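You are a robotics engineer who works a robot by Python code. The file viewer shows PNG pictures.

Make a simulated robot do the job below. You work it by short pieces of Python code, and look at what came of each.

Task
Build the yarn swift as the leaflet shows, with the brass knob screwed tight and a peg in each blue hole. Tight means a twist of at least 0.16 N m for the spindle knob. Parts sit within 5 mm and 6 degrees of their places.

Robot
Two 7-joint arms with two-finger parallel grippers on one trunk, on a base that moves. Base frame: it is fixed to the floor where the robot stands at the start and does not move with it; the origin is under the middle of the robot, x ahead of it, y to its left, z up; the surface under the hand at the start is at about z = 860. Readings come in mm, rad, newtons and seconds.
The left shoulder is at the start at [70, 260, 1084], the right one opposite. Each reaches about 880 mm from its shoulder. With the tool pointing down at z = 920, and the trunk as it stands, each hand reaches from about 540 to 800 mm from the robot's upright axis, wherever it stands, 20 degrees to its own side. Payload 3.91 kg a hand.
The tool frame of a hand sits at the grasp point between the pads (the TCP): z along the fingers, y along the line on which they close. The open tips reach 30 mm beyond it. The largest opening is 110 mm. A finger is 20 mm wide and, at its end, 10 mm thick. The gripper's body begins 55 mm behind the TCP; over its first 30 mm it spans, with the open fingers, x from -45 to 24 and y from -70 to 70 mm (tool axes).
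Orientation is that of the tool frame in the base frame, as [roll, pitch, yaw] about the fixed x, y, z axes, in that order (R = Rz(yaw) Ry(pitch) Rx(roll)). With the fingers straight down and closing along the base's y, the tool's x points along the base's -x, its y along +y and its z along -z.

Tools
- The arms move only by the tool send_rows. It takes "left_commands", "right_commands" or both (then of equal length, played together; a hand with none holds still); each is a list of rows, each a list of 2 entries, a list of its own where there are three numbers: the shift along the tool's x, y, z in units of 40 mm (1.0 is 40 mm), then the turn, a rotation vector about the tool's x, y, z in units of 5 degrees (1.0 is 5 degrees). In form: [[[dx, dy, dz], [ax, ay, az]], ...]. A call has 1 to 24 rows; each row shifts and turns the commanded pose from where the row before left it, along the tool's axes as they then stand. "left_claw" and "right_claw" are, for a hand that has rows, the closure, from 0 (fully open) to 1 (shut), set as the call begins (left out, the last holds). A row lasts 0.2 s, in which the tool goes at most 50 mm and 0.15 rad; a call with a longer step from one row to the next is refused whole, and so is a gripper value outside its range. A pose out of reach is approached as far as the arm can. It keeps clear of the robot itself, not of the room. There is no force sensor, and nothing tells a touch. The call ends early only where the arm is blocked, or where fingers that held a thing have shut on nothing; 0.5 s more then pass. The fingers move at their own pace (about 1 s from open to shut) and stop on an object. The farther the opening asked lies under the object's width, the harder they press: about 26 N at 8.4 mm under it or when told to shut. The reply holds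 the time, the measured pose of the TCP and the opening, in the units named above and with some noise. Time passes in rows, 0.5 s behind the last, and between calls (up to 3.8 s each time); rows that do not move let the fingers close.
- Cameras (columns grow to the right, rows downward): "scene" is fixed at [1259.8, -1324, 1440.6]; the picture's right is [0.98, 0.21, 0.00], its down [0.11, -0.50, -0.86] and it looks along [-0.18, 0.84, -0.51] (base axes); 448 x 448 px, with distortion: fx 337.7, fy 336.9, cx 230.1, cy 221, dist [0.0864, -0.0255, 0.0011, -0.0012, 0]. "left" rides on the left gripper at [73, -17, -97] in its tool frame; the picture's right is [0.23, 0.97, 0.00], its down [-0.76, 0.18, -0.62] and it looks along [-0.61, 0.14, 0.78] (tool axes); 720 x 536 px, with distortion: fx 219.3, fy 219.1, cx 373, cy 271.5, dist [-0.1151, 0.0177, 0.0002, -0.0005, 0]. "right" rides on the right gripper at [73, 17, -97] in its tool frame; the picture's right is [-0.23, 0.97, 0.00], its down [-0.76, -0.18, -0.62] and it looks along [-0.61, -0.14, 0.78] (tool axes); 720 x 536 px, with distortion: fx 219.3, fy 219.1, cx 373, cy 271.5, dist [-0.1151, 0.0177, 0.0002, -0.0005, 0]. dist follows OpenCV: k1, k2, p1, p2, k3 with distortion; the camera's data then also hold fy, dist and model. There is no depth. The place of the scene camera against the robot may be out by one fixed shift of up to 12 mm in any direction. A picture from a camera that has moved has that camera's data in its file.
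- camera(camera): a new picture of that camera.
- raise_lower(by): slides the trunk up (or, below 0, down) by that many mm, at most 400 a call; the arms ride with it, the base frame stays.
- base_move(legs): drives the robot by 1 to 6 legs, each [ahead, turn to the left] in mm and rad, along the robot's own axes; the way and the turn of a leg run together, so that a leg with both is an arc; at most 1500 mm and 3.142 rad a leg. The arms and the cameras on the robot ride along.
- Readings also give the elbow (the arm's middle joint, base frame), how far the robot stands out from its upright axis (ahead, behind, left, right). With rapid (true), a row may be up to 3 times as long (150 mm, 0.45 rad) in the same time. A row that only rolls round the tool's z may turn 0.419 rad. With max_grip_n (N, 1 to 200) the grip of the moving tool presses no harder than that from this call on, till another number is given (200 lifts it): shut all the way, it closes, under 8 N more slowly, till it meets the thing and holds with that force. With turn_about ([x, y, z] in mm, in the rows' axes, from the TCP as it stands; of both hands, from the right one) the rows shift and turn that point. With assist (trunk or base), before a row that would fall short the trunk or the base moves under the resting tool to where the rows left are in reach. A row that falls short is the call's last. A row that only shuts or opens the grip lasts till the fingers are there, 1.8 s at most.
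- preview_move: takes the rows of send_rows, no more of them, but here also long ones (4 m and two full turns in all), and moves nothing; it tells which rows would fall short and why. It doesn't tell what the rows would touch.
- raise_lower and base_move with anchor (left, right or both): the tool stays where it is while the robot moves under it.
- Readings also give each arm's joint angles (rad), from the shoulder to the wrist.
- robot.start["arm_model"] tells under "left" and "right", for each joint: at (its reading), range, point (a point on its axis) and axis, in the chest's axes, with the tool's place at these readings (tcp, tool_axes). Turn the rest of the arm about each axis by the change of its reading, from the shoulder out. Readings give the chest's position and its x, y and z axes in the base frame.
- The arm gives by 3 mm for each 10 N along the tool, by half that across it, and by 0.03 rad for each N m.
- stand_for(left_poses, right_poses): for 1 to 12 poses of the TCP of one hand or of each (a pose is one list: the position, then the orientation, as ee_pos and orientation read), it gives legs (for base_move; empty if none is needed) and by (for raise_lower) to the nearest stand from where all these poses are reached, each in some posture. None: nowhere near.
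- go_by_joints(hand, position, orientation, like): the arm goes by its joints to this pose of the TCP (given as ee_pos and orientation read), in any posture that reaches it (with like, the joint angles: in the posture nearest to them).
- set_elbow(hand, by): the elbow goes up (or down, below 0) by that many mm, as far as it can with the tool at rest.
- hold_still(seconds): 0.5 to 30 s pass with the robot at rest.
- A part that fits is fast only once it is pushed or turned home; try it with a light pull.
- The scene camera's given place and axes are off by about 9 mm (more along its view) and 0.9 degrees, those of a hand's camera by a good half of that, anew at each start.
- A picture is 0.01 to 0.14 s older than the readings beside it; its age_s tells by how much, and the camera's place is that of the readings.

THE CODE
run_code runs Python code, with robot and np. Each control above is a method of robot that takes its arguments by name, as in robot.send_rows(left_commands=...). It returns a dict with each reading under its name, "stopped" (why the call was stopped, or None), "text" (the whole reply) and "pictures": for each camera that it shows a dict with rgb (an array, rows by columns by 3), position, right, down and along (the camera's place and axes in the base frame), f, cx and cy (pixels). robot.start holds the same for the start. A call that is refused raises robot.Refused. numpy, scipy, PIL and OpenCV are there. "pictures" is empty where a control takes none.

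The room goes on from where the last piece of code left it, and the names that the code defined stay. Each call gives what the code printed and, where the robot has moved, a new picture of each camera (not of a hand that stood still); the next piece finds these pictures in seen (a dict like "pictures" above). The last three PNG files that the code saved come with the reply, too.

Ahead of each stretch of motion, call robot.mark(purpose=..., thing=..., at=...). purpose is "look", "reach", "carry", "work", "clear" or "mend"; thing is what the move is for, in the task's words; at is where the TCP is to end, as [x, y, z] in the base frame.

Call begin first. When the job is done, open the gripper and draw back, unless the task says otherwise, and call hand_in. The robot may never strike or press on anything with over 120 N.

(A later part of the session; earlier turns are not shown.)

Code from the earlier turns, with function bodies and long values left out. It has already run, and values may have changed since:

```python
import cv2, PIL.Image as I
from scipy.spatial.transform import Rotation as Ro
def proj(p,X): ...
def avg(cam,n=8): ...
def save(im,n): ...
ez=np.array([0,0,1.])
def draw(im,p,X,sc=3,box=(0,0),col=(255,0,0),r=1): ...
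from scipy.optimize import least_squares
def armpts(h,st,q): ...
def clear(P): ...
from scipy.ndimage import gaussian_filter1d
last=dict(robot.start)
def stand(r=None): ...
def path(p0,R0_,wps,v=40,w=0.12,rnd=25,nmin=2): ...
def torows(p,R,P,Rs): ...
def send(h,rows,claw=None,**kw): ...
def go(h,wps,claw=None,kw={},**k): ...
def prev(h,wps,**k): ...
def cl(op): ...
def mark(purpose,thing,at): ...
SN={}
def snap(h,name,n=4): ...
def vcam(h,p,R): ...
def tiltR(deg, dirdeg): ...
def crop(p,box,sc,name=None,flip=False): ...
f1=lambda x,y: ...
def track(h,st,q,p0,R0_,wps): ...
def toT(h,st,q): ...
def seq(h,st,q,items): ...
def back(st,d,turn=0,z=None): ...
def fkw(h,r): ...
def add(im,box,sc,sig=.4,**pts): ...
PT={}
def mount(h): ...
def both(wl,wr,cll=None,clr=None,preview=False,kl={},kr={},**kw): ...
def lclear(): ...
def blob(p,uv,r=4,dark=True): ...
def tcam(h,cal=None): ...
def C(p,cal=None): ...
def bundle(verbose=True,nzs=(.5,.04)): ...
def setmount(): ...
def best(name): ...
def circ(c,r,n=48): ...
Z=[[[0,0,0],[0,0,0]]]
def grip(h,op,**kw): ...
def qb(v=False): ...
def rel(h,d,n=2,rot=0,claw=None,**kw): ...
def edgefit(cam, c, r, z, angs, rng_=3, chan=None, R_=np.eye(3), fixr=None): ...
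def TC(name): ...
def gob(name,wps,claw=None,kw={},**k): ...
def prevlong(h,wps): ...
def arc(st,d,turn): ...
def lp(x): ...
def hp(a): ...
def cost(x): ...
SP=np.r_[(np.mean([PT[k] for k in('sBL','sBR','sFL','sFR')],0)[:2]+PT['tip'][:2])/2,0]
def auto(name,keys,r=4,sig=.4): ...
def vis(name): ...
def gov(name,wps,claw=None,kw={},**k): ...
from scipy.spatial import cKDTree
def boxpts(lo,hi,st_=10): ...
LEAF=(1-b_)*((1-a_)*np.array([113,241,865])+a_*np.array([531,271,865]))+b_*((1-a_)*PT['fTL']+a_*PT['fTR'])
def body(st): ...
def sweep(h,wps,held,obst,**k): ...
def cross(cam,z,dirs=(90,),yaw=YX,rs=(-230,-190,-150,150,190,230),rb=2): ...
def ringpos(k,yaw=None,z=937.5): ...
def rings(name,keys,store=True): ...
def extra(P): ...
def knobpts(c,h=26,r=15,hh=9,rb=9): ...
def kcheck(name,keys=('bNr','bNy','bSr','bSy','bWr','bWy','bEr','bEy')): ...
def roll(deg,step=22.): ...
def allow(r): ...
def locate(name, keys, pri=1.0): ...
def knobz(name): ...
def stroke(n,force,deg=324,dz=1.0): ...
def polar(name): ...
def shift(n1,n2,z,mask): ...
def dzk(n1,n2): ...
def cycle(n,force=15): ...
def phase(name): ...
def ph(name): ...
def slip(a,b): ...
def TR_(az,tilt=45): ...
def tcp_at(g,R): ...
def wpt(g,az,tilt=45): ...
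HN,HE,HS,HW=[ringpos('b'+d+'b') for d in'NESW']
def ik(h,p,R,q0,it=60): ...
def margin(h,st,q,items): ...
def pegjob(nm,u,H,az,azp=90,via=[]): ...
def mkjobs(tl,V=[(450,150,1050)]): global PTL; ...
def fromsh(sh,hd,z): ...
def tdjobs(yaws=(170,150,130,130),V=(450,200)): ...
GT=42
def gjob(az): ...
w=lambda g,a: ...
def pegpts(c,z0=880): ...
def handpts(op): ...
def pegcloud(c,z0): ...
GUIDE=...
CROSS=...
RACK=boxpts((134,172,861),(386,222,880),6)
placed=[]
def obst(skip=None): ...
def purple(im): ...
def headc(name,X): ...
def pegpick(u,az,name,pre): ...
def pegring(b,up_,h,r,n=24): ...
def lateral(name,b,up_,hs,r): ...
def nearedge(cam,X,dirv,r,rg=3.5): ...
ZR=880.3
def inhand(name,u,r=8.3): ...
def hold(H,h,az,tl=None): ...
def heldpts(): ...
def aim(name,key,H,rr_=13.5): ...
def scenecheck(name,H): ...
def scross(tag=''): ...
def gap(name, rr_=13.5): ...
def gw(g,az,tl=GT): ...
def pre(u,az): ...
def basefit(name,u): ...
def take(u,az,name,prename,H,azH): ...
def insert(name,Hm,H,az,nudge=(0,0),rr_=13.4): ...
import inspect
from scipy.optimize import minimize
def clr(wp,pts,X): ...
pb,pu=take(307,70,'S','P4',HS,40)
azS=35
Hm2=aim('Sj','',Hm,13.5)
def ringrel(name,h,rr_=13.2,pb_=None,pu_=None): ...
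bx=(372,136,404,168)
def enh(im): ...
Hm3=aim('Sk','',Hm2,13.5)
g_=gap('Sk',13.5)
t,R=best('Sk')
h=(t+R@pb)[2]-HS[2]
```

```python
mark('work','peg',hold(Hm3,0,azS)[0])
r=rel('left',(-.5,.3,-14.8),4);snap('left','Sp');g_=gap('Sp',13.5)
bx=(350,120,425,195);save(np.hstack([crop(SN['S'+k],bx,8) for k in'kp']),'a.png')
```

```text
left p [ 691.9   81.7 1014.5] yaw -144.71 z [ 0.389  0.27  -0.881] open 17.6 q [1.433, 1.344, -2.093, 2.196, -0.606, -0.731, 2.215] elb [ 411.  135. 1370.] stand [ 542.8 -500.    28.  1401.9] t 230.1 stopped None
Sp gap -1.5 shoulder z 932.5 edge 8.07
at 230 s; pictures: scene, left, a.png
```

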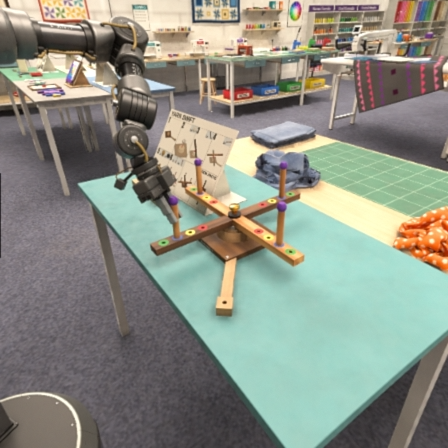

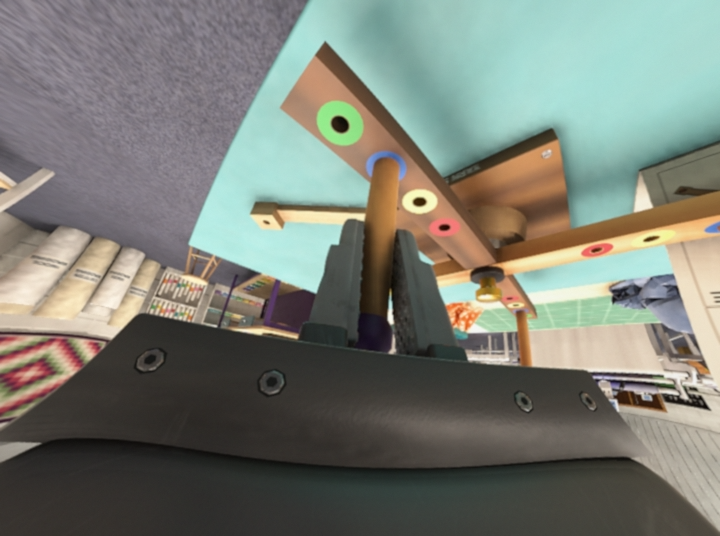

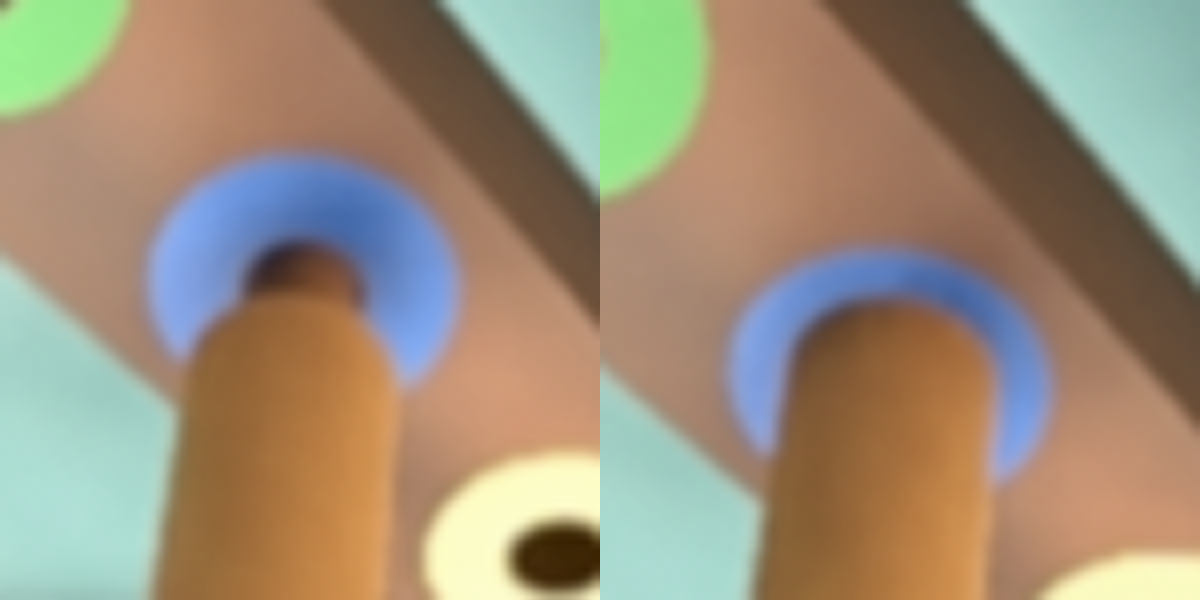

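```python
HS=np.r_[700.5,87.3,937.5];placed.append(HS)
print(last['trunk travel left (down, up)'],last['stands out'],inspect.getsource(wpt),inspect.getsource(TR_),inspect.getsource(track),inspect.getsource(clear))
HG=PT['gh'];print(HG)
GP=np.r_[359.3,195.5,ZR]
def gh(X,az,tl=GT): return gw((X[0],X[1],X[2]+21),az,tl)   # X = guide's shoulder
def guidepts(az):
    p,R=gh(GP,az);X=np.r_[GUIDE+[1.8,-.8,0],np.concatenate([circ(GP-[0,0,h],4.6,8) for h in (3,7,11,15)])];return (X-p)@R
q0=np.array(last['left_joint angles']);st=stand()
dS=np.r_[np.cos(np.radians(35)),np.sin(np.radians(35))]
for az in (35,45,55):
    d=np.r_[np.cos(np.radians(az)),np.sin(np.radians(az)),0]
    A=[w((*(HS[:2]-50*dS),1025),35),gh([500,70,960],40,36),gh([345,110,925],az),gh(GP-40*d+[0,0,25],az),gh(GP,az),gh(GP+[0,0,32],az)]
    for nm,B in dict(front=[gh([400,130,915],az),gh([620,-10,910],az-15),gh([780,-10,910],az-15),gh([880,40,925],az),gh(HG+[0,0,35],az),gh(HG+[0,0,-4],az)],
                     front2=[gh([400,130,915],az),gh([620,-10,910],az),gh([780,-10,910],az),gh([880,40,925],az),gh(HG+[0,0,35],az),gh(HG+[0,0,-4],az)],
                     over=[gh([400,170,960],az),gh([600,170,1090],az),gh([900,150,1090],az),gh(HG+[0,0,150],az),gh(HG+[0,0,35],az),gh(HG+[0,0,-4],az)]).items():
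        print(az,nm,margin('left',st,q0,[('A',A),('B',B)]));seq('left',st,q0,[('A',A),('B',B)])
```

```text
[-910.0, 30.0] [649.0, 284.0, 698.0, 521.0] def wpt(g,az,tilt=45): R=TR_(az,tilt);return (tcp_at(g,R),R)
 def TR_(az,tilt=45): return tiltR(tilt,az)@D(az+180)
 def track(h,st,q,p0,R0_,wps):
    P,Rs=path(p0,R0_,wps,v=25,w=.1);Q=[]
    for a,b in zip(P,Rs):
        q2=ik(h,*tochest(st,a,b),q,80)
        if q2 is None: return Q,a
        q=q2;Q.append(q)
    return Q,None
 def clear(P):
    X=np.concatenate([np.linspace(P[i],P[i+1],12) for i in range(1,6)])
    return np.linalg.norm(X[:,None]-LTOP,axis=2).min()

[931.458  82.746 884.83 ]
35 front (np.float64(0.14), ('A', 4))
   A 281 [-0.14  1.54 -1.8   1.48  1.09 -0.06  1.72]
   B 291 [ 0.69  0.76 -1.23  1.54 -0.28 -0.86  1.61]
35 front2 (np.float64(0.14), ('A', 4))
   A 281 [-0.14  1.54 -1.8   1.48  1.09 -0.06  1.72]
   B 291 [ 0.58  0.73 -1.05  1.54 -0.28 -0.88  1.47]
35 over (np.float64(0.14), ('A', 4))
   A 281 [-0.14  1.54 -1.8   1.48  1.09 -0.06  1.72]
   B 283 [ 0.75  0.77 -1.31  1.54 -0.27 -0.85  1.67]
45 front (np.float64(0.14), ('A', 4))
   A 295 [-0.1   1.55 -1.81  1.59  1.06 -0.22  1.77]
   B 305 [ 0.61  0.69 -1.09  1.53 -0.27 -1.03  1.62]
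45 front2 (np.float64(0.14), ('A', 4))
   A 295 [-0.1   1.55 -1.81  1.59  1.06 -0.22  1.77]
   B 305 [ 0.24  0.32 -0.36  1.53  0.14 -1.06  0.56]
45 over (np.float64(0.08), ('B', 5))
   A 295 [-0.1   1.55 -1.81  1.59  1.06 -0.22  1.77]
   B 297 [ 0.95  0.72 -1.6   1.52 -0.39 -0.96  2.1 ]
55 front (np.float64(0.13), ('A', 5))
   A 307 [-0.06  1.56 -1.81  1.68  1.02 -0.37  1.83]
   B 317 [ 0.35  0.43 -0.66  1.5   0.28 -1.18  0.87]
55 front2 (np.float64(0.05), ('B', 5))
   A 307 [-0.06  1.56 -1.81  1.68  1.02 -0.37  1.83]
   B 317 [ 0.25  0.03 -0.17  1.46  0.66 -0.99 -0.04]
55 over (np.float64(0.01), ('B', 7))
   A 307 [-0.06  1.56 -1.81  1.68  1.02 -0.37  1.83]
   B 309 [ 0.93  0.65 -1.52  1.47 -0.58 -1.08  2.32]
at 230 s; pictures: none, as the robot has not moved
```

```python
azG=45;dG=np.r_[np.cos(np.radians(azG)),np.sin(np.radians(azG)),0]
wp=[w((*(HS[:2]-50*dS),1022),35),gh([500,70,965],40,36),gh([345,120,925],azG),gh(GP-36*dG+[0,0,22],azG)]
s=sweep('left',wp,[handpts(40)],obst());ok=prevlong('left',wp+[gh(GP,azG),gh(GP+[0,0,32],azG),gh([400,130,915],azG),gh([620,-20,910],azG-8),gh([780,-20,910],azG-8),gh([880,40,925],azG),gh(HG+[0,0,35],azG),gh(HG+[0,0,-4],azG)])
print([clr(gh(GP,azG),handpts(40),X) for X in (GUIDE,RACK,LEAF,CROSS)])
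assert ok and min(v[0] for v in s.values())>=8
mark('clear','peg',wp[0][0])
p,R=best('Sp');rows=Z*2+torows(p,R,*path(p,R,wp,v=44,rnd=16));print(len(rows))
r=send('left',rows,cl(40))
snap('left','G0');basefit('G0',357);scross('after S')
```

```text
{'leaf': [74], 'cross': [46], 'guide': [18], 'rack': [28], 'set0': [324], 'set1': [245], 'set2': [152], 'set3': [11]}
every row is in reach
[np.float64(9.1), np.float64(5.9), np.float64(42.6), np.float64(82.8)]
14
left p [326.9 161.6 939.2] yaw -135.13 z [ 0.471  0.474 -0.744] open 40.2 q [0.148, 1.492, -2.229, 1.564, 1.225, -0.264, 1.758] elb [ 297.   91. 1344.] stand [ 542.8 -500.    28.  1401.4] t 233.9 stopped None
base (array([358.553, 195.35 , 880.3  ]), 8.3, np.float64(0.18910841035281578))
after S cross shift px {'bSg': [0.06, 0.0], 'bSy': [0.11, -0.03], 'bNg': [-0.1, -0.12], 'bNy': [0.06, -0.02], 'bEg': [0.51, -0.22], 'bEy': [0.35, -0.09]}
at 234 s; pictures: scene, left
```

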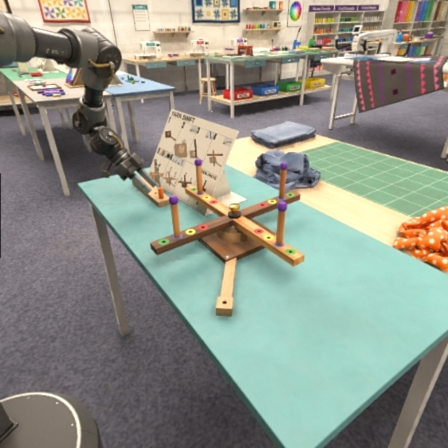

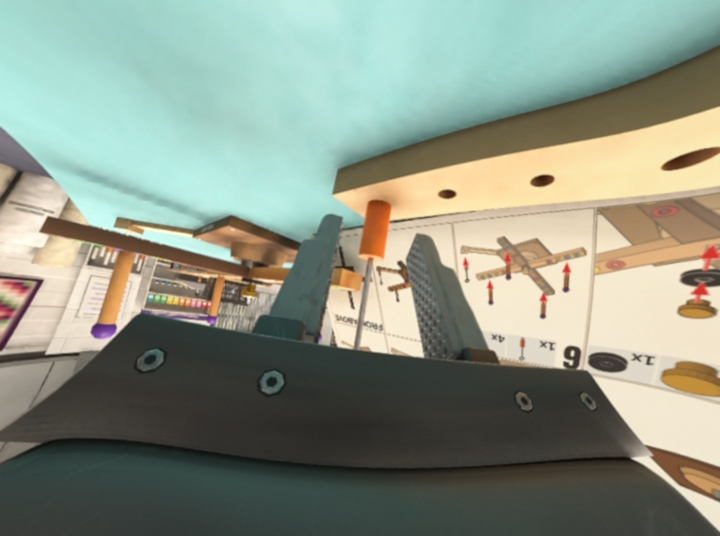

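```python
def ringpts(c,yaw,r=12.5,n=24):
    a=np.linspace(0,2*np.pi,n,endpoint=False)[:,None];d=np.r_[np.cos(np.radians(yaw)),np.sin(np.radians(yaw)),0];return np.array(c)+r*(np.cos(a)*d+np.sin(a)*ez)
ims=[]
for k in ['Sl','Wl','P3','El','P2']:
    c=C(k);uv=proj(c,np.r_[359.3,195.5,1009]).round().astype(int);print(k,uv)
    bx=(uv[0]-35,uv[1]-35,uv[0]+35,uv[1]+35);im=crop(SN[k],bx,5);draw(im,c,ringpts([359.3,195.5,1009],0),5,bx);ims.append(im)
save(np.hstack(ims),'a.png')
save(np.hstack([crop(SN['Wp'],(505,115,665,225),6)[::-1,::-1],crop(SN['G0'],(450,220,610,330),6)[::-1,::-1]]),'b.png')
```

```text
Sl [272 303]
Wl [153 268]
P3 [191 287]
El [ -6 234]
Traceback (most recent call last):
  File "code116", line 6, in <module>
    bx=(uv[0]-35,uv[1]-35,uv[0]+35,uv[1]+35);im=crop(SN[k],bx,5);draw(im,c,ringpts([359.3,195.5,1009],0),5,bx);ims.append(im)
                                                ~~~~^^^^^^^^^^^^
  File "code13", line 3, in crop
    x0,y0,x1,y1=box;im=cv2.resize(p['rgb'][y0:y1,x0:x1],None,fx=sc,fy=sc,interpolation=cv2.INTER_CUBIC)
                       ~~~~~~~~~~^^^^^^^^^^^^^^^^^^^^^^^^^^^^^^^^^^^^^^^^^^^^^^^^^^^^^^^^^^^^^^^^^^^^^^
cv2.error: OpenCV(4.12.0) /io/opencv/modules/imgproc/src/resize.cpp:4208: error: (-215:Assertion failed) !ssize.empty() in function 'resize'
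at 234 s; pictures: none, as the robot has not moved
```

```python
ims=[]
for k in ['Sl','Sg','Wl','P3']:
    c=C(k);uv=proj(c,np.r_[359.3,195.5,1009]).round().astype(int);print(k,uv)
    bx=(uv[0]-35,uv[1]-35,uv[0]+35,uv[1]+35);im=crop(SN[k],bx,6);draw(im,c,ringpts([359.3,195.5,1009],0),6,bx);ims.append(im)
save(np.hstack(ims),'a.png')
save(np.ascontiguousarray(np.hstack([crop(SN['Wp'],(505,115,665,225),6)[::-1,::-1],crop(SN['G0'],(450,220,610,330),6)[::-1,::-1]])),'b.png')
```

```text
Sl [272 303]
Sg [260 362]
Wl [153 268]
P3 [191 287]
at 234 s; pictures: a.png, b.png
```

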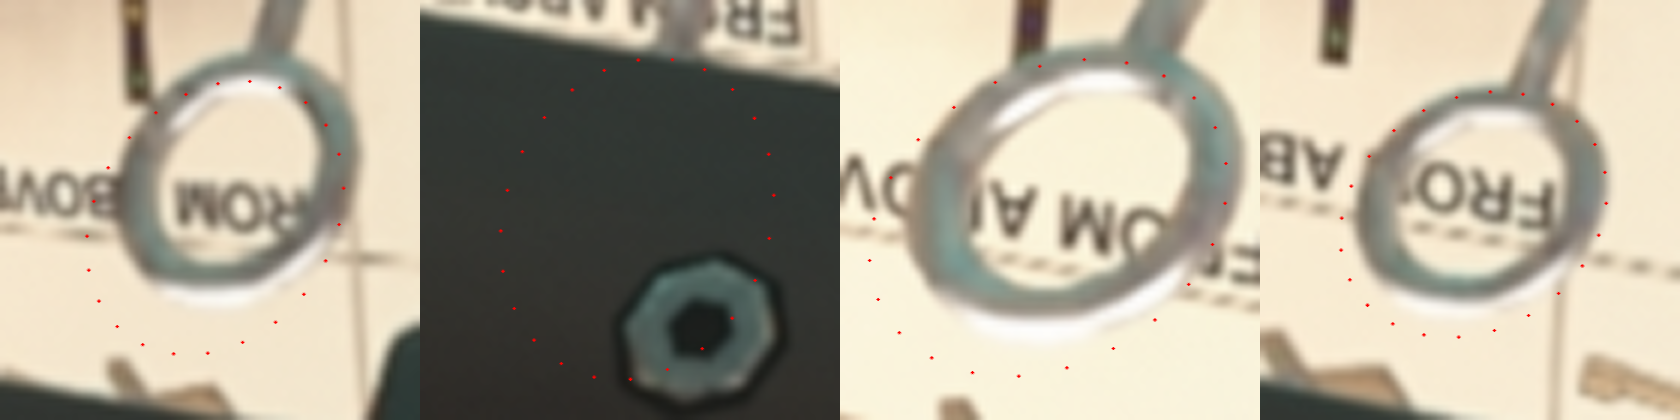

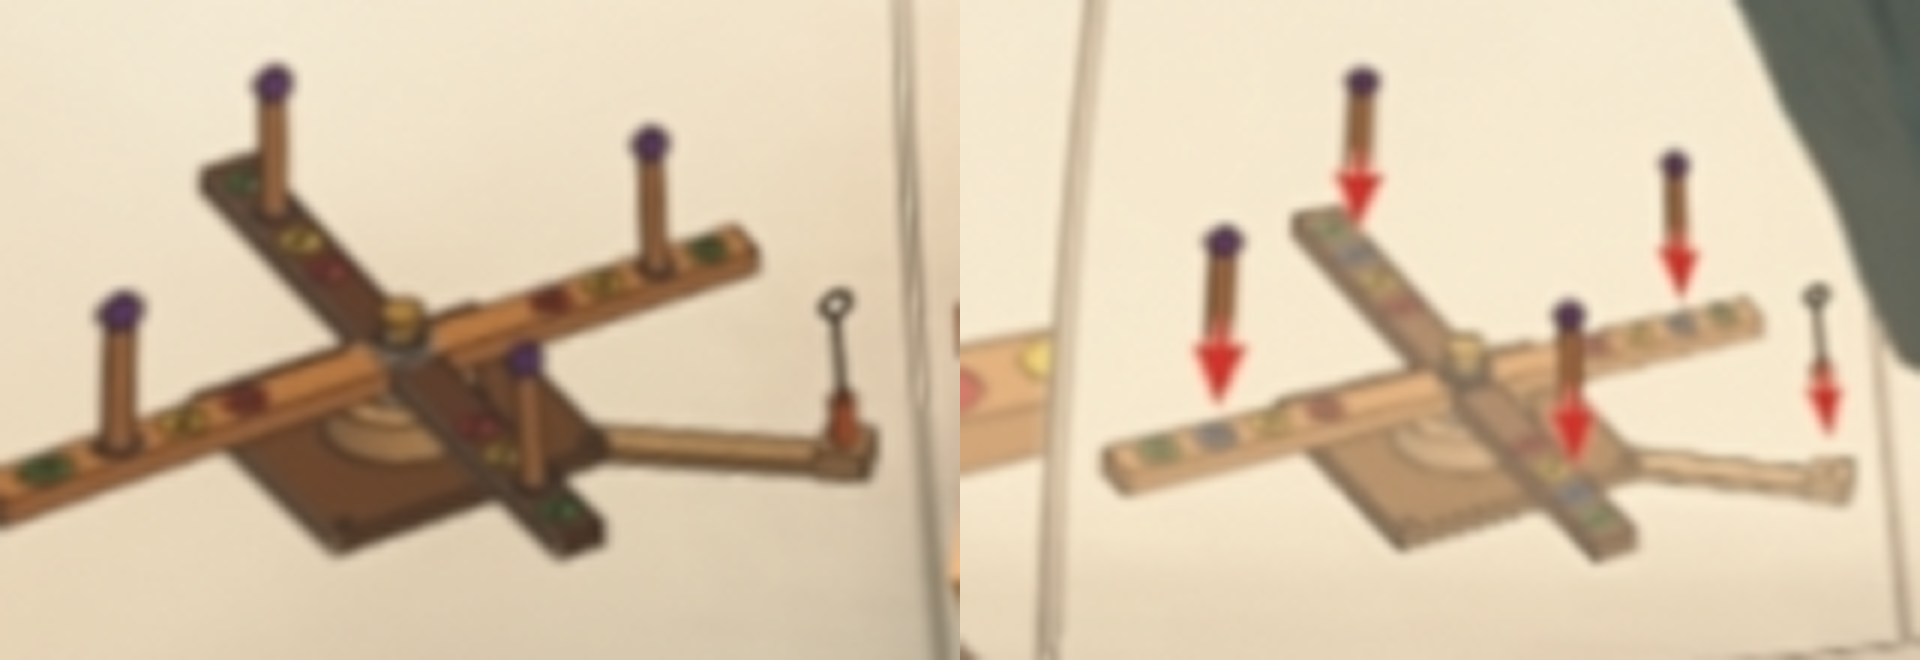

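```python
from scipy.ndimage import gaussian_filter
for k in ['Sl','Wl','P3']:
    c=C(k);im=c['rgb'].astype(np.float32);sat=(im[...,0]-im[...,2])
    x=np.r_[359.3,1005,10,0.]
    for sg in (2.5,1.8):
        f_=gaussian_filter(np.clip(sat,12,40),sg)
        def f(x):
            uv=proj(c,ringpts([x[0],195.5,x[1]],x[3],x[2],60));from scipy.ndimage import map_coordinates;return map_coordinates(f_,[uv[:,1],uv[:,0]],order=1).mean()
        x=minimize(f,x,method='Nelder-Mead',options=dict(initial_simplex=np.r_[[x],x+np.diag([1,1,1,5])])).x
    print(k,x.round(1))
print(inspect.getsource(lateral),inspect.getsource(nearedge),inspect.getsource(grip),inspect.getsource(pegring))
c=C('G0');bx=(345,185,415,275);im=crop(SN['G0'],bx,10);draw(im,c,np.r_[circ([358.6,195.35,880.3],8.3,20),circ([358.6,195.35,920],9,20)],10,bx,(0,0,0));save(im,'a.png')
```

```text
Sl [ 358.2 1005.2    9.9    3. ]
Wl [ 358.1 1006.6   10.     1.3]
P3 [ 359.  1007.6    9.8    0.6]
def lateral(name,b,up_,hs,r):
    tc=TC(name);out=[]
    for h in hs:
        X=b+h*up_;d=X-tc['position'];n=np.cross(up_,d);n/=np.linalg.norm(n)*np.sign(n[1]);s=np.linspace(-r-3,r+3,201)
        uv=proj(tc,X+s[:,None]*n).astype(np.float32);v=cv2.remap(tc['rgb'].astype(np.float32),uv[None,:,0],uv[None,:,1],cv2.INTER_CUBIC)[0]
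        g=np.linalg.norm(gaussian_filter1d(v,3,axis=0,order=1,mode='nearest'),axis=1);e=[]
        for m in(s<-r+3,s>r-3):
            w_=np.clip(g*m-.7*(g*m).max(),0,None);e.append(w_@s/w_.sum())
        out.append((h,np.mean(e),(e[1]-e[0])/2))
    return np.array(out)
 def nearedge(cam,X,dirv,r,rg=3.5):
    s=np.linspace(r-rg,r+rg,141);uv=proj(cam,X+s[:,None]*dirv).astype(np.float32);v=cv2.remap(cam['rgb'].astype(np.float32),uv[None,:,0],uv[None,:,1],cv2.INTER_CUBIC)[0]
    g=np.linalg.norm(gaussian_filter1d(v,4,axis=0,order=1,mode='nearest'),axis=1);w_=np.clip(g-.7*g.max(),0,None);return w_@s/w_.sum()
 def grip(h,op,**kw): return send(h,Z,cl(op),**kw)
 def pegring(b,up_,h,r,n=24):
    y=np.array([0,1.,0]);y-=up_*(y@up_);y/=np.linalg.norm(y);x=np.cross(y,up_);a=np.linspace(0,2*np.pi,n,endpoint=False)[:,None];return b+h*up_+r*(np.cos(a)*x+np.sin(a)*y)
at 234 s; pictures: a.png
```

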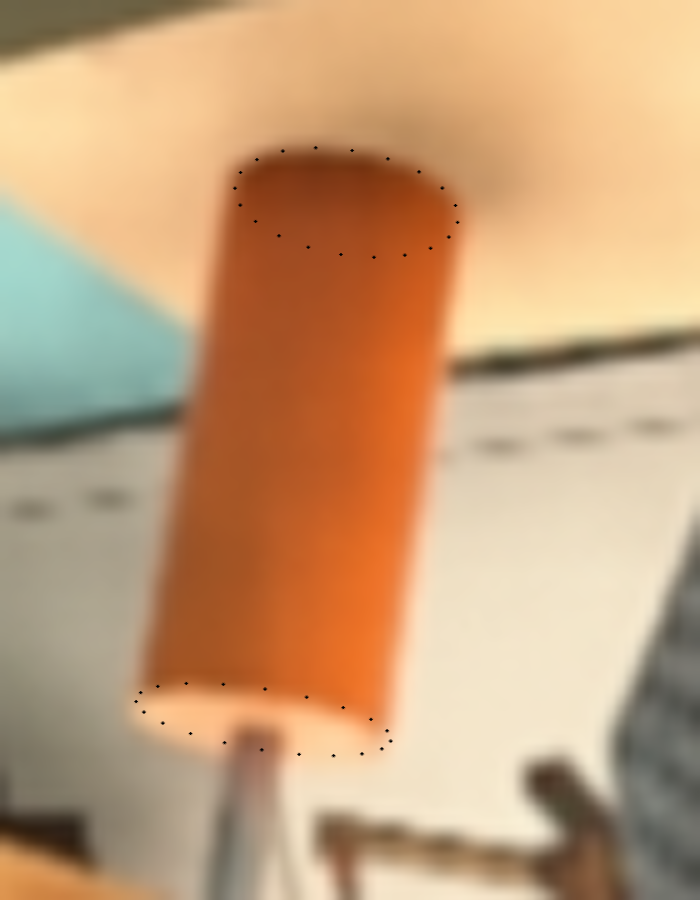

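```python
def gh(X,az,tl=GT): return gw((X[0],X[1],X[2]+23),az,tl)
GP=np.r_[358.7,195.4,ZR]
mark('reach','yarn guide',gh(GP,azG)[0])
r=gov('G0',[gh(GP,azG)],v=14);snap('left','Go');t,R=vis('Go');print(t,best('Go')[0],gh(GP,azG)[0])
b=R.T@(GP-t);u_=R.T@ez;print(b,u_,lateral('Go',b,u_,[4,10,20,30],8.7))
c=C('Go');bx=(300,170,460,370);im=crop(SN['Go'],bx,5);draw(im,c,np.r_[circ(GP,8.3,20),circ(GP+[0,0,40],9,20)],5,bx,(0,0,0));save(im,'a.png')
```

```text
left p [351.1 188.9 918.5] yaw -134.62 z [ 0.476  0.471 -0.743] open 40.2 q [0.208, 1.47, -2.168, 1.485, 1.093, -0.244, 1.827] elb [ 303.   91. 1335.] stand [ 542.9 -500.    28.  1401.4] t 235.2 stopped None
[350.401 187.53  917.851] [350.444 188.119 918.516] [350.183 186.883 916.677]
[16.623 -0.207 35.56 ] [-0.669 -0.003 -0.743] [[ 4.     0.636  8.805]
 [10.     0.481  8.666]
 [20.     0.612  8.798]
 [30.     0.588  8.783]]
at 235 s; pictures: scene, left, a.png
```

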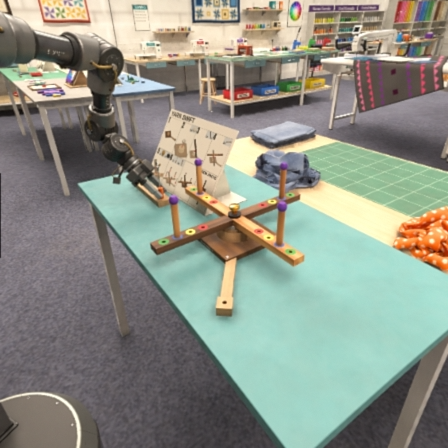

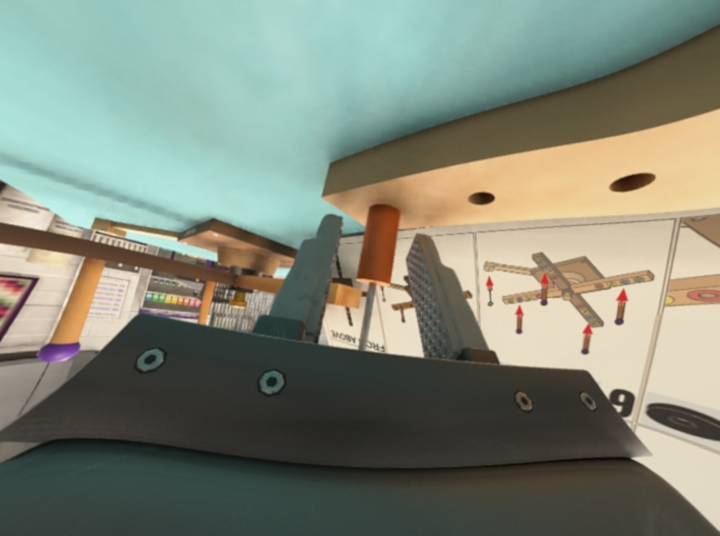

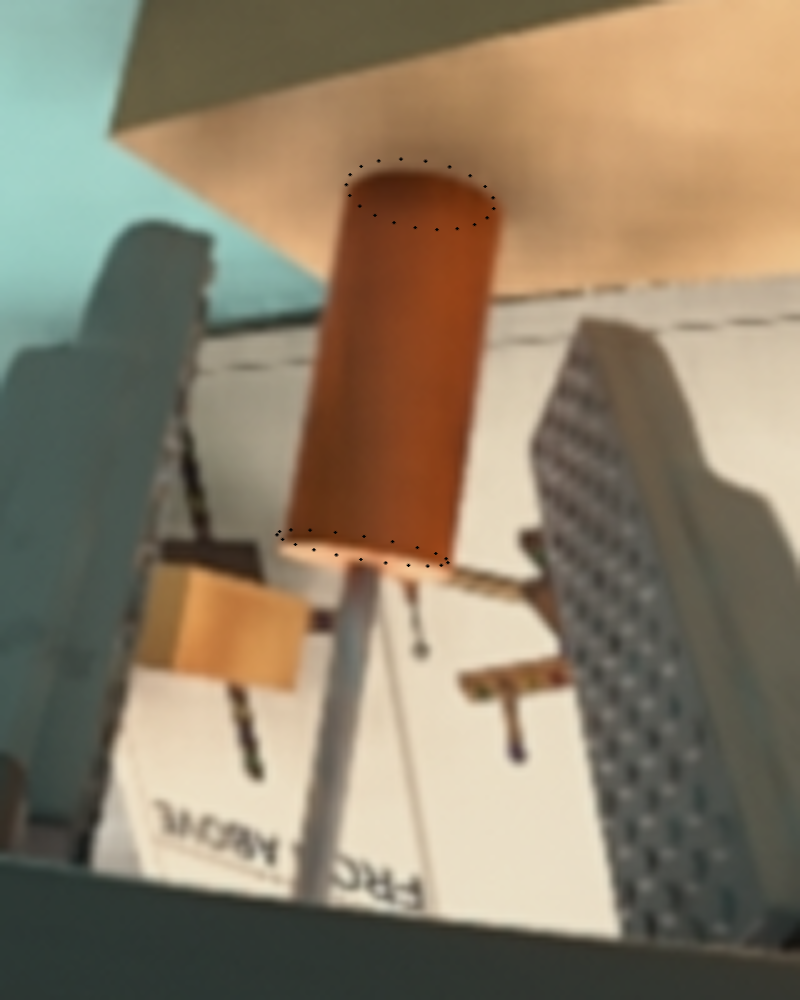

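```python
r=grip('left',0,max_grip_n=16);assert 14<last['left_opening']<20
snap('left','Gg');mark('carry','yarn guide',gh(HG,azG)[0])
r=rel('left',(0,0,32),3);snap('left','Gl')
bx=(335,150,435,310);save(np.hstack([crop(SN[k],bx,6) for k in('Go','Gg','Gl')]),'a.png')
```

```text
left p [350.9 189.1 918.2] yaw -134.67 z [ 0.475  0.473 -0.742] open 16.9 q [0.204, 1.466, -2.168, 1.482, 1.096, -0.246, 1.827] elb [ 303.   90. 1333.] stand [ 543.  -499.8   28.  1401.4] t 236.5 stopped None
left p [349.7 187.1 948.1] yaw -134.56 z [ 0.474  0.472 -0.743] open 16.9 q [0.223, 1.562, -2.147, 1.593, 1.07, -0.213, 1.775] elb [ 298.   93. 1367.] stand [ 542.8 -500.    28.  1401.4] t 237.5 stopped None
at 238 s; pictures: scene, left, a.png
```

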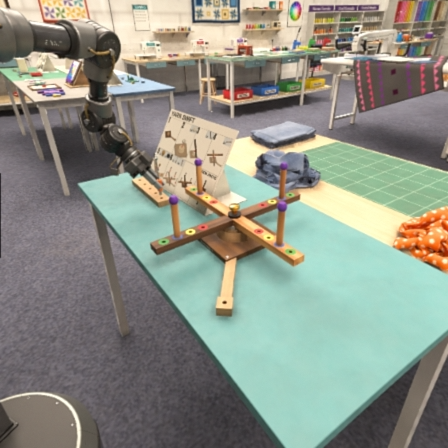

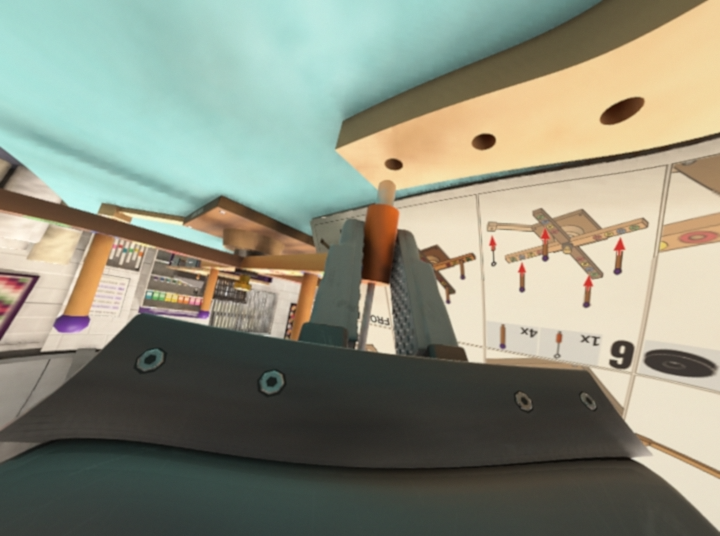

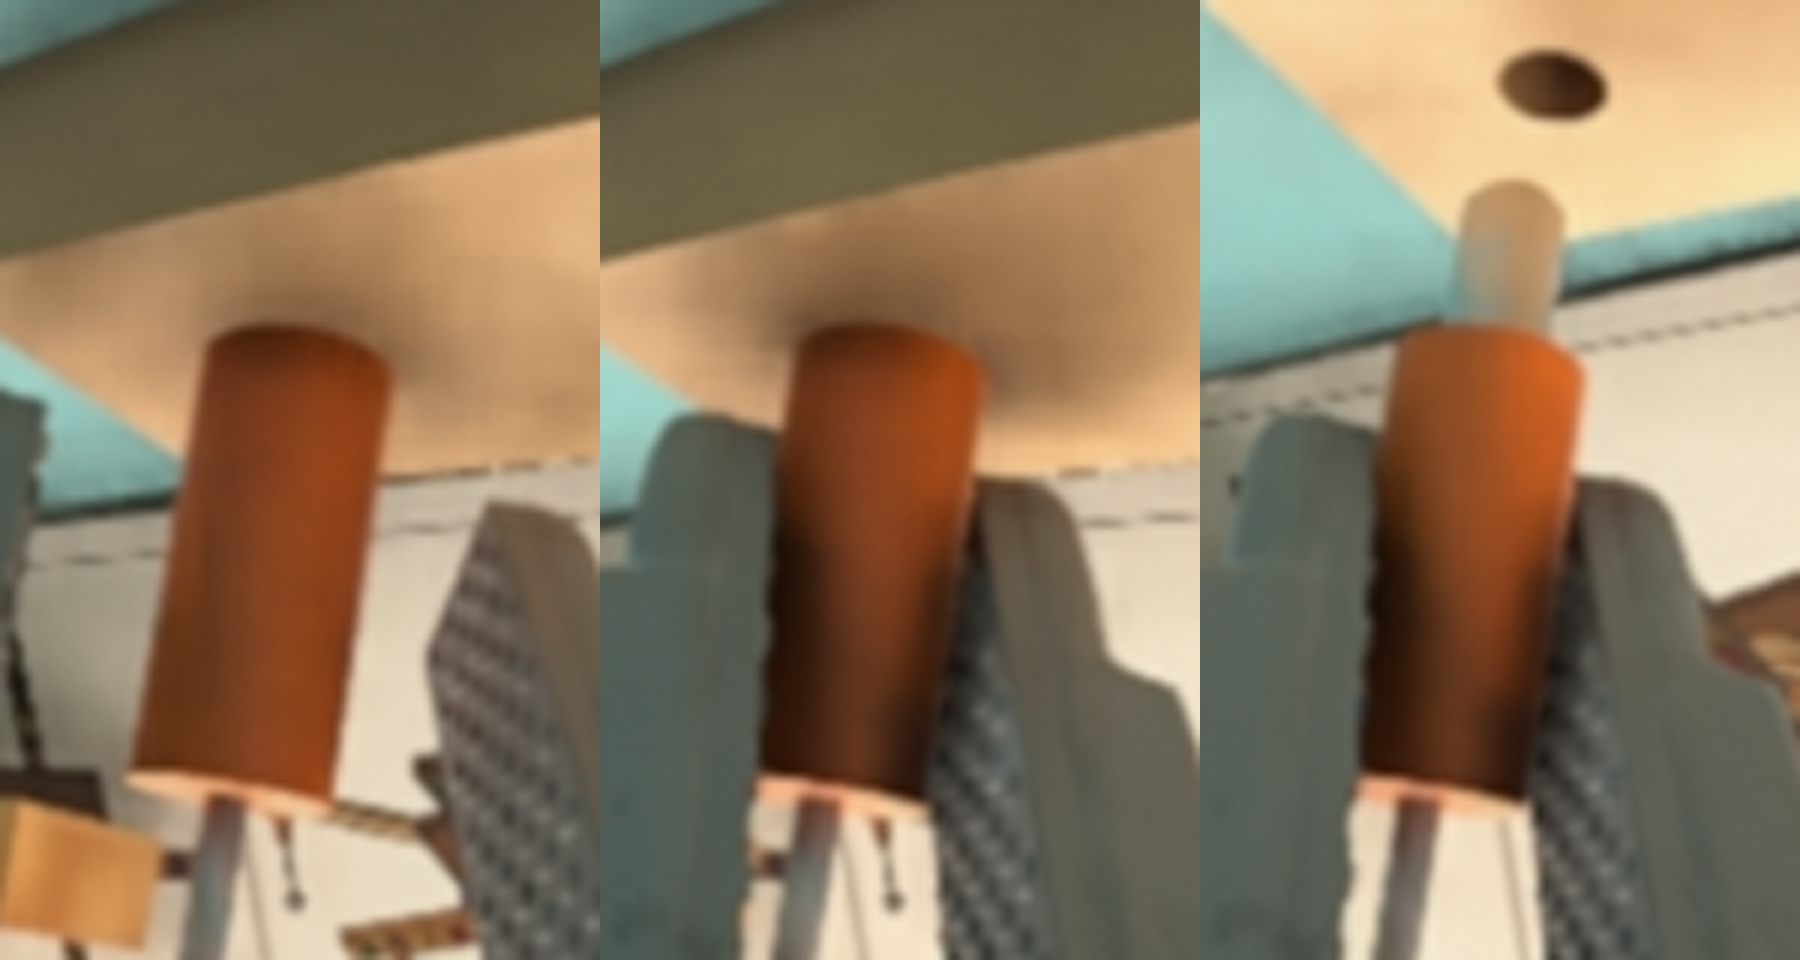

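```python
def edgepts(cam,c,r,angs,rg=2.5):
    # image points of the strongest edge across a projected horizontal circle (search in the image, along the normal)
    a=np.radians(angs);P=lambda a:proj(cam,np.array(c)+r*np.c_[np.cos(a),np.sin(a),0*a]);uv=P(a);tg=P(a+.01)-uv;n=np.c_[tg[:,1],-tg[:,0]];n/=np.linalg.norm(n,axis=1)[:,None];out=[]
    s=np.linspace(-rg,rg,61)
    for p_,n_ in zip(uv,n):
        q=(p_+s[:,None]*n_).astype(np.float32);v=cv2.remap(cam['rgb'].astype(np.float32),q[None,:,0],q[None,:,1],cv2.INTER_CUBIC)[0]
        g=np.linalg.norm(gaussian_filter1d(v,3,axis=0,order=1,mode='nearest'),axis=1);w_=np.clip(g-.7*g.max(),0,None);out.append(w_@q/w_.sum())
    return np.array(out),n
def fitset(cam,items,x0=np.zeros(3),rot=False,its=3):
    x=np.r_[x0,0,0,0.];c0=np.array(items[0][0])
    def mv(X,x): return (X-c0)@Ro.from_rotvec(x[3:]).as_matrix().T+c0+x[:3]
    for it in range(its):
        E=[edgepts(cam,mv(np.array(c),x),r,a,3.5 if it==0 else 2) for c,r,a in items]
        def res(x):
            o=[((proj(cam,mv(np.array(c)+r*np.c_[np.cos(np.radians(a)),np.sin(np.radians(a)),0*a],x))-e)*n).sum(1) for (c,r,a),(e,n) in zip(items,E)]
            return np.r_[np.concatenate(o),x[3:]*(150 if rot else 1e5)]
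        s=least_squares(res,x,loss='soft_l1',f_scale=.3);x=s.x
    return x,np.sqrt(np.mean(s.fun**2))
A=np.r_[0:360:15.]
for k in('Go','Gg'):
    c=C(k);a=np.degrees(np.arctan2(*(c['position'][:2]-GP[:2])[::-1]));t,R=vis(k)
    for rot in(False,True):
        x,e=fitset(c,[(GP,8.5,a+np.r_[-70:71:7.]),(GP-[50,0,0],5.3,A),(GP-[100,0,0],5.3,A)],[0,0,1.2],rot);print(k,rot,x.round(3),round(e,2),'b',R.T@(GP+x[:3]-t),'hz',(GP+x[:3]-t)@dG,(GP+x[:3]-t)[2])
c=C('Gl');t,R=vis('Gl')
for rot in(False,True):
    x,e=fitset(c,[(GP,5.3,A),(GP-[50,0,0],5.3,A),(GP-[100,0,0],5.3,A)],[0,0,0],rot);print('Gl',x.round(3),round(e,2),(GP+x[:3]-t)@dG,(GP+x[:3]-t))
```

```text
Go False [-0.639 -0.     1.547  0.     0.    -0.   ] 0.29 b [15.922  0.241 34.107] hz 10.980921804107465 -36.0037365583986
Go True [-0.587  0.194  1.378  0.001  0.003  0.003] 0.27 b [15.906  0.341 34.349] hz 11.155326859666443 -36.17292319360729
Gg False [-1.422 -0.26   0.518  0.     0.    -0.   ] 0.38 b [15.826 -0.196 33.743] hz 10.930328324820369 -35.63020126889785
Gg True [-1.384 -0.438  0.383  0.002  0.002 -0.002] 0.31 b [15.99  -0.348 33.776] hz 10.831894298730962 -35.76466937762268
Gl [-1.316  0.356  0.421  0.    -0.     0.   ] 0.31 11.197877045497284 [  7.415   8.421 -67.322]
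Gl [-1.312  0.539  0.428  0.     0.001  0.004] 0.28 11.33036871718446 [  7.419   8.604 -67.315]
at 238 s; pictures: none, as the robot has not moved
```

```python
pb=np.r_[15.9,-.2,33.9];pu=vis('Gg')[1].T@ez;print(pu,best('Gg')[1].T@ez);pu[1]=0;pu/=np.linalg.norm(pu)
L=lateral('Gl',pb,pu,[-14,-12,-4,3,6],4.6);print(L,lateral('Gl',pb,pu,[1,3,6],8.7),lateral('Gl',pb,pu,[50,60,70],2))
x=np.cross([0,1,0],pu);x*=np.sign(x[0]);print('pin length',nearedge(TC('Gl'),pb+4.6*x,-pu,15,3),'shoulder',nearedge(TC('Gl'),pb+8.6*x,-pu,0,3))
bx=(355,165,415,295);im=crop(SN['Gl'],bx,8);draw(im,TC('Gl'),np.r_[pegring(pb,pu,0,8.6),pegring(pb,pu,-15,4.6),pegring(pb,pu,40,8.6)],8,bx);save(im,'a.png')
def gheld(): 
    R=TR_(azG,GT);return np.concatenate([pegring(pb,pu,h,4.6 if h<0 else 9 if h<41 else 2 if h<112 else 14,10) for h in range(-16,142,4)])
gho=lambda H,h,az=azG:hold(np.array(H,float),h,az,GT)
wp=[gho([375,140,916],0),gho([600,-20,912],0,40),gho([790,-20,912],0,40),gho([895,50,922],0),gho(HG,36),gho(HG,26)]
o=obst();o.pop('guide');OUT=np.concatenate([boxpts((-20,-20,-24),(20,20,0),4)+HG]+[boxpts((-14,-14,-24),(14,14,-10),7)+HG+f*(np.r_[SP[:2],HG[2]]-HG) for f in np.linspace(0,.7,20)]);o['outrigger']=OUT
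s=sweep('left',wp,[handpts(18),gheld()],o);prevlong('left',wp+[gho(HG,-6)])
q0=np.array(last['left_joint angles']);print(margin('left',stand(),q0,[('B',wp+[gho(HG,-6)])]))
Q,f=track('left',stand(),q0,*toT('left',stand(),q0),wp+[gho(HG,-6)])
PG=np.concatenate([pegcloud(H,937.5) for H in placed]);tr=cKDTree(PG)
print(min(tr.query(np.concatenate([np.linspace(P[i],P[i+1],12) for i in range(1,6)]))[0].min() for P in [armpts('left',stand(),q) for q in Q]))
```

```text
[-0.671 -0.003 -0.741] [-0.671 -0.004 -0.741]
[[-14.     -0.352   4.909]
 [-12.     -0.219   4.958]
 [ -4.     -0.601   5.554]
 [  3.      1.903   5.508]
 [  6.      0.9     6.447]] [[ 1.    -0.317  8.817]
 [ 3.    -0.309  8.764]
 [ 6.    -0.281  8.788]] [[50.    -0.321  1.915]
 [60.    -1.068  2.674]
 [70.    -0.449  2.04 ]]
pin length 17.013485022244637 shoulder 0.03251216047149444
{'leaf': [70, 71], 'cross': [11, 29], 'rack': [39, 17], 'set0': [383, 408], 'set1': [162, 177], 'set2': [140, 144], 'set3': [61, 82], 'outrigger': [33, 10]}
every row is in reach
(np.float64(0.2), ('B', 4))
98.3840809381076
at 238 s; pictures: scene, a.png
```

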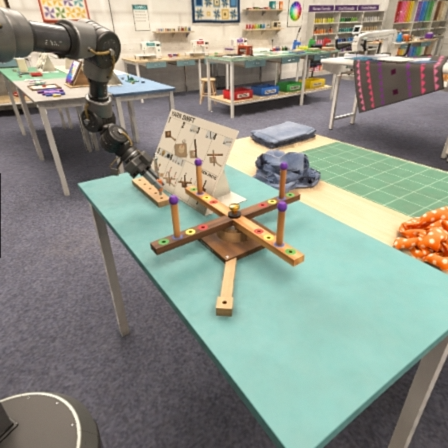

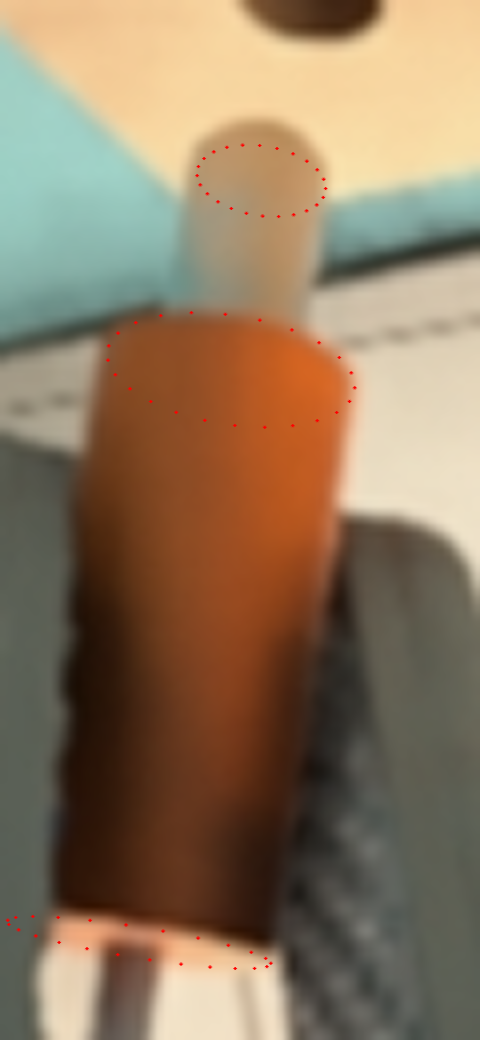

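```python
pb[1]=-.5
def gheld(): return np.concatenate([pegring(pb,pu,h,4.8 if h<0 else 9 if h<41 else 2 if h<112 else 14,10) for h in range(-20,142,4)])
wp=[gho([378,140,918],0),gho([600,-28,925],0,40),gho([790,-28,928],0,40),gho([900,48,930],0),gho(HG,40),gho(HG,30)]
s=sweep('left',wp,[handpts(18),gheld()],o);ok=prevlong('left',wp+[gho(HG,-6)]);m=margin('left',stand(),q0,[('B',wp+[gho(HG,-6)])]);print(m)
assert ok and m[0]>.1 and s['cross'][0]>=20 and min(min(v) for v in s.values())>=9
mark('carry','yarn guide',gho(HG,0)[0])
r=gob('Gl',wp,v=40,rnd=20);snap('left','Gh')
def gaim(name,H):
    c=C(name);t,R=vis(name);sh=t+R@pb;ax=R@pu;tip=sh-17*ax
    e=edgefit(c,H,5.2,H[2],np.r_[0:360:15],3.5);print('hole',e[0].round(2),round(e[1],2),round(e[2],2),'tip',tip.round(2),'h',round(sh[2]-H[2],2),'axis',ax.round(4),'err',(tip-e[0]).round(2),'fwd/lat',round((tip-e[0])@dG,2),round((tip-e[0])@R[:,1],2))
    bx=(335,130,440,230);im=crop(SN[name],bx,8);im2=im.copy();draw(im,c,circ(e[0],5.1,16),8,bx,(0,0,0));draw(im,TC(name),np.r_[pegring(pb,pu,0,8.6),pegring(pb,pu,-15,4.7)],8,bx);save(np.hstack([im,im2]),'a.png')
    S=avg('scene',12);S['hand']='scene';SN[name+'S']=S;c=C(S);uv=proj(c,H).round().astype(int);bx=(uv[0]-20,uv[1]-36,uv[0]+20,uv[1]+14);im=crop(S,bx,18);im2=im.copy()
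    draw(im,c,circ(e[0],5.1,12),18,bx,(0,0,0));draw(im,c,np.concatenate([pegring(pb,pu,h,r_,12) for h,r_ in((-17,4.5),(0,8.7),(40,8.7))])@R.T+t,18,bx);save(np.hstack([im,im2]),'b.png')
    return e[0]
Hg=gaim('Gh',HG)
```

```text
{'leaf': [70, 70], 'cross': [21, 37], 'rack': [40, 13], 'set0': [382, 408], 'set1': [162, 177], 'set2': [140, 144], 'set3': [68, 90], 'outrigger': [37, 10]}
every row is in reach
(np.float64(0.14), ('B', 4))
left p [923.7  74.3 949.4] yaw -135.82 z [ 0.473  0.476 -0.741] open 16.9 q [0.243, 0.326, -0.326, 1.637, 0.141, -1.166, 0.52] elb [ 534.  -85. 1057.] stand [ 543.  -500.2   28.  1400.9] t 241.8 stopped None
hole [930.73  80.12 884.83] 5.0 0.05 tip [930.8   80.78 896.23] h 28.4 axis [ 0.006 -0.007  1.   ] err [ 0.08  0.67 11.4 ] fwd/lat 0.53 0.53
at 242 s; pictures: scene, left, a.png, b.png
```

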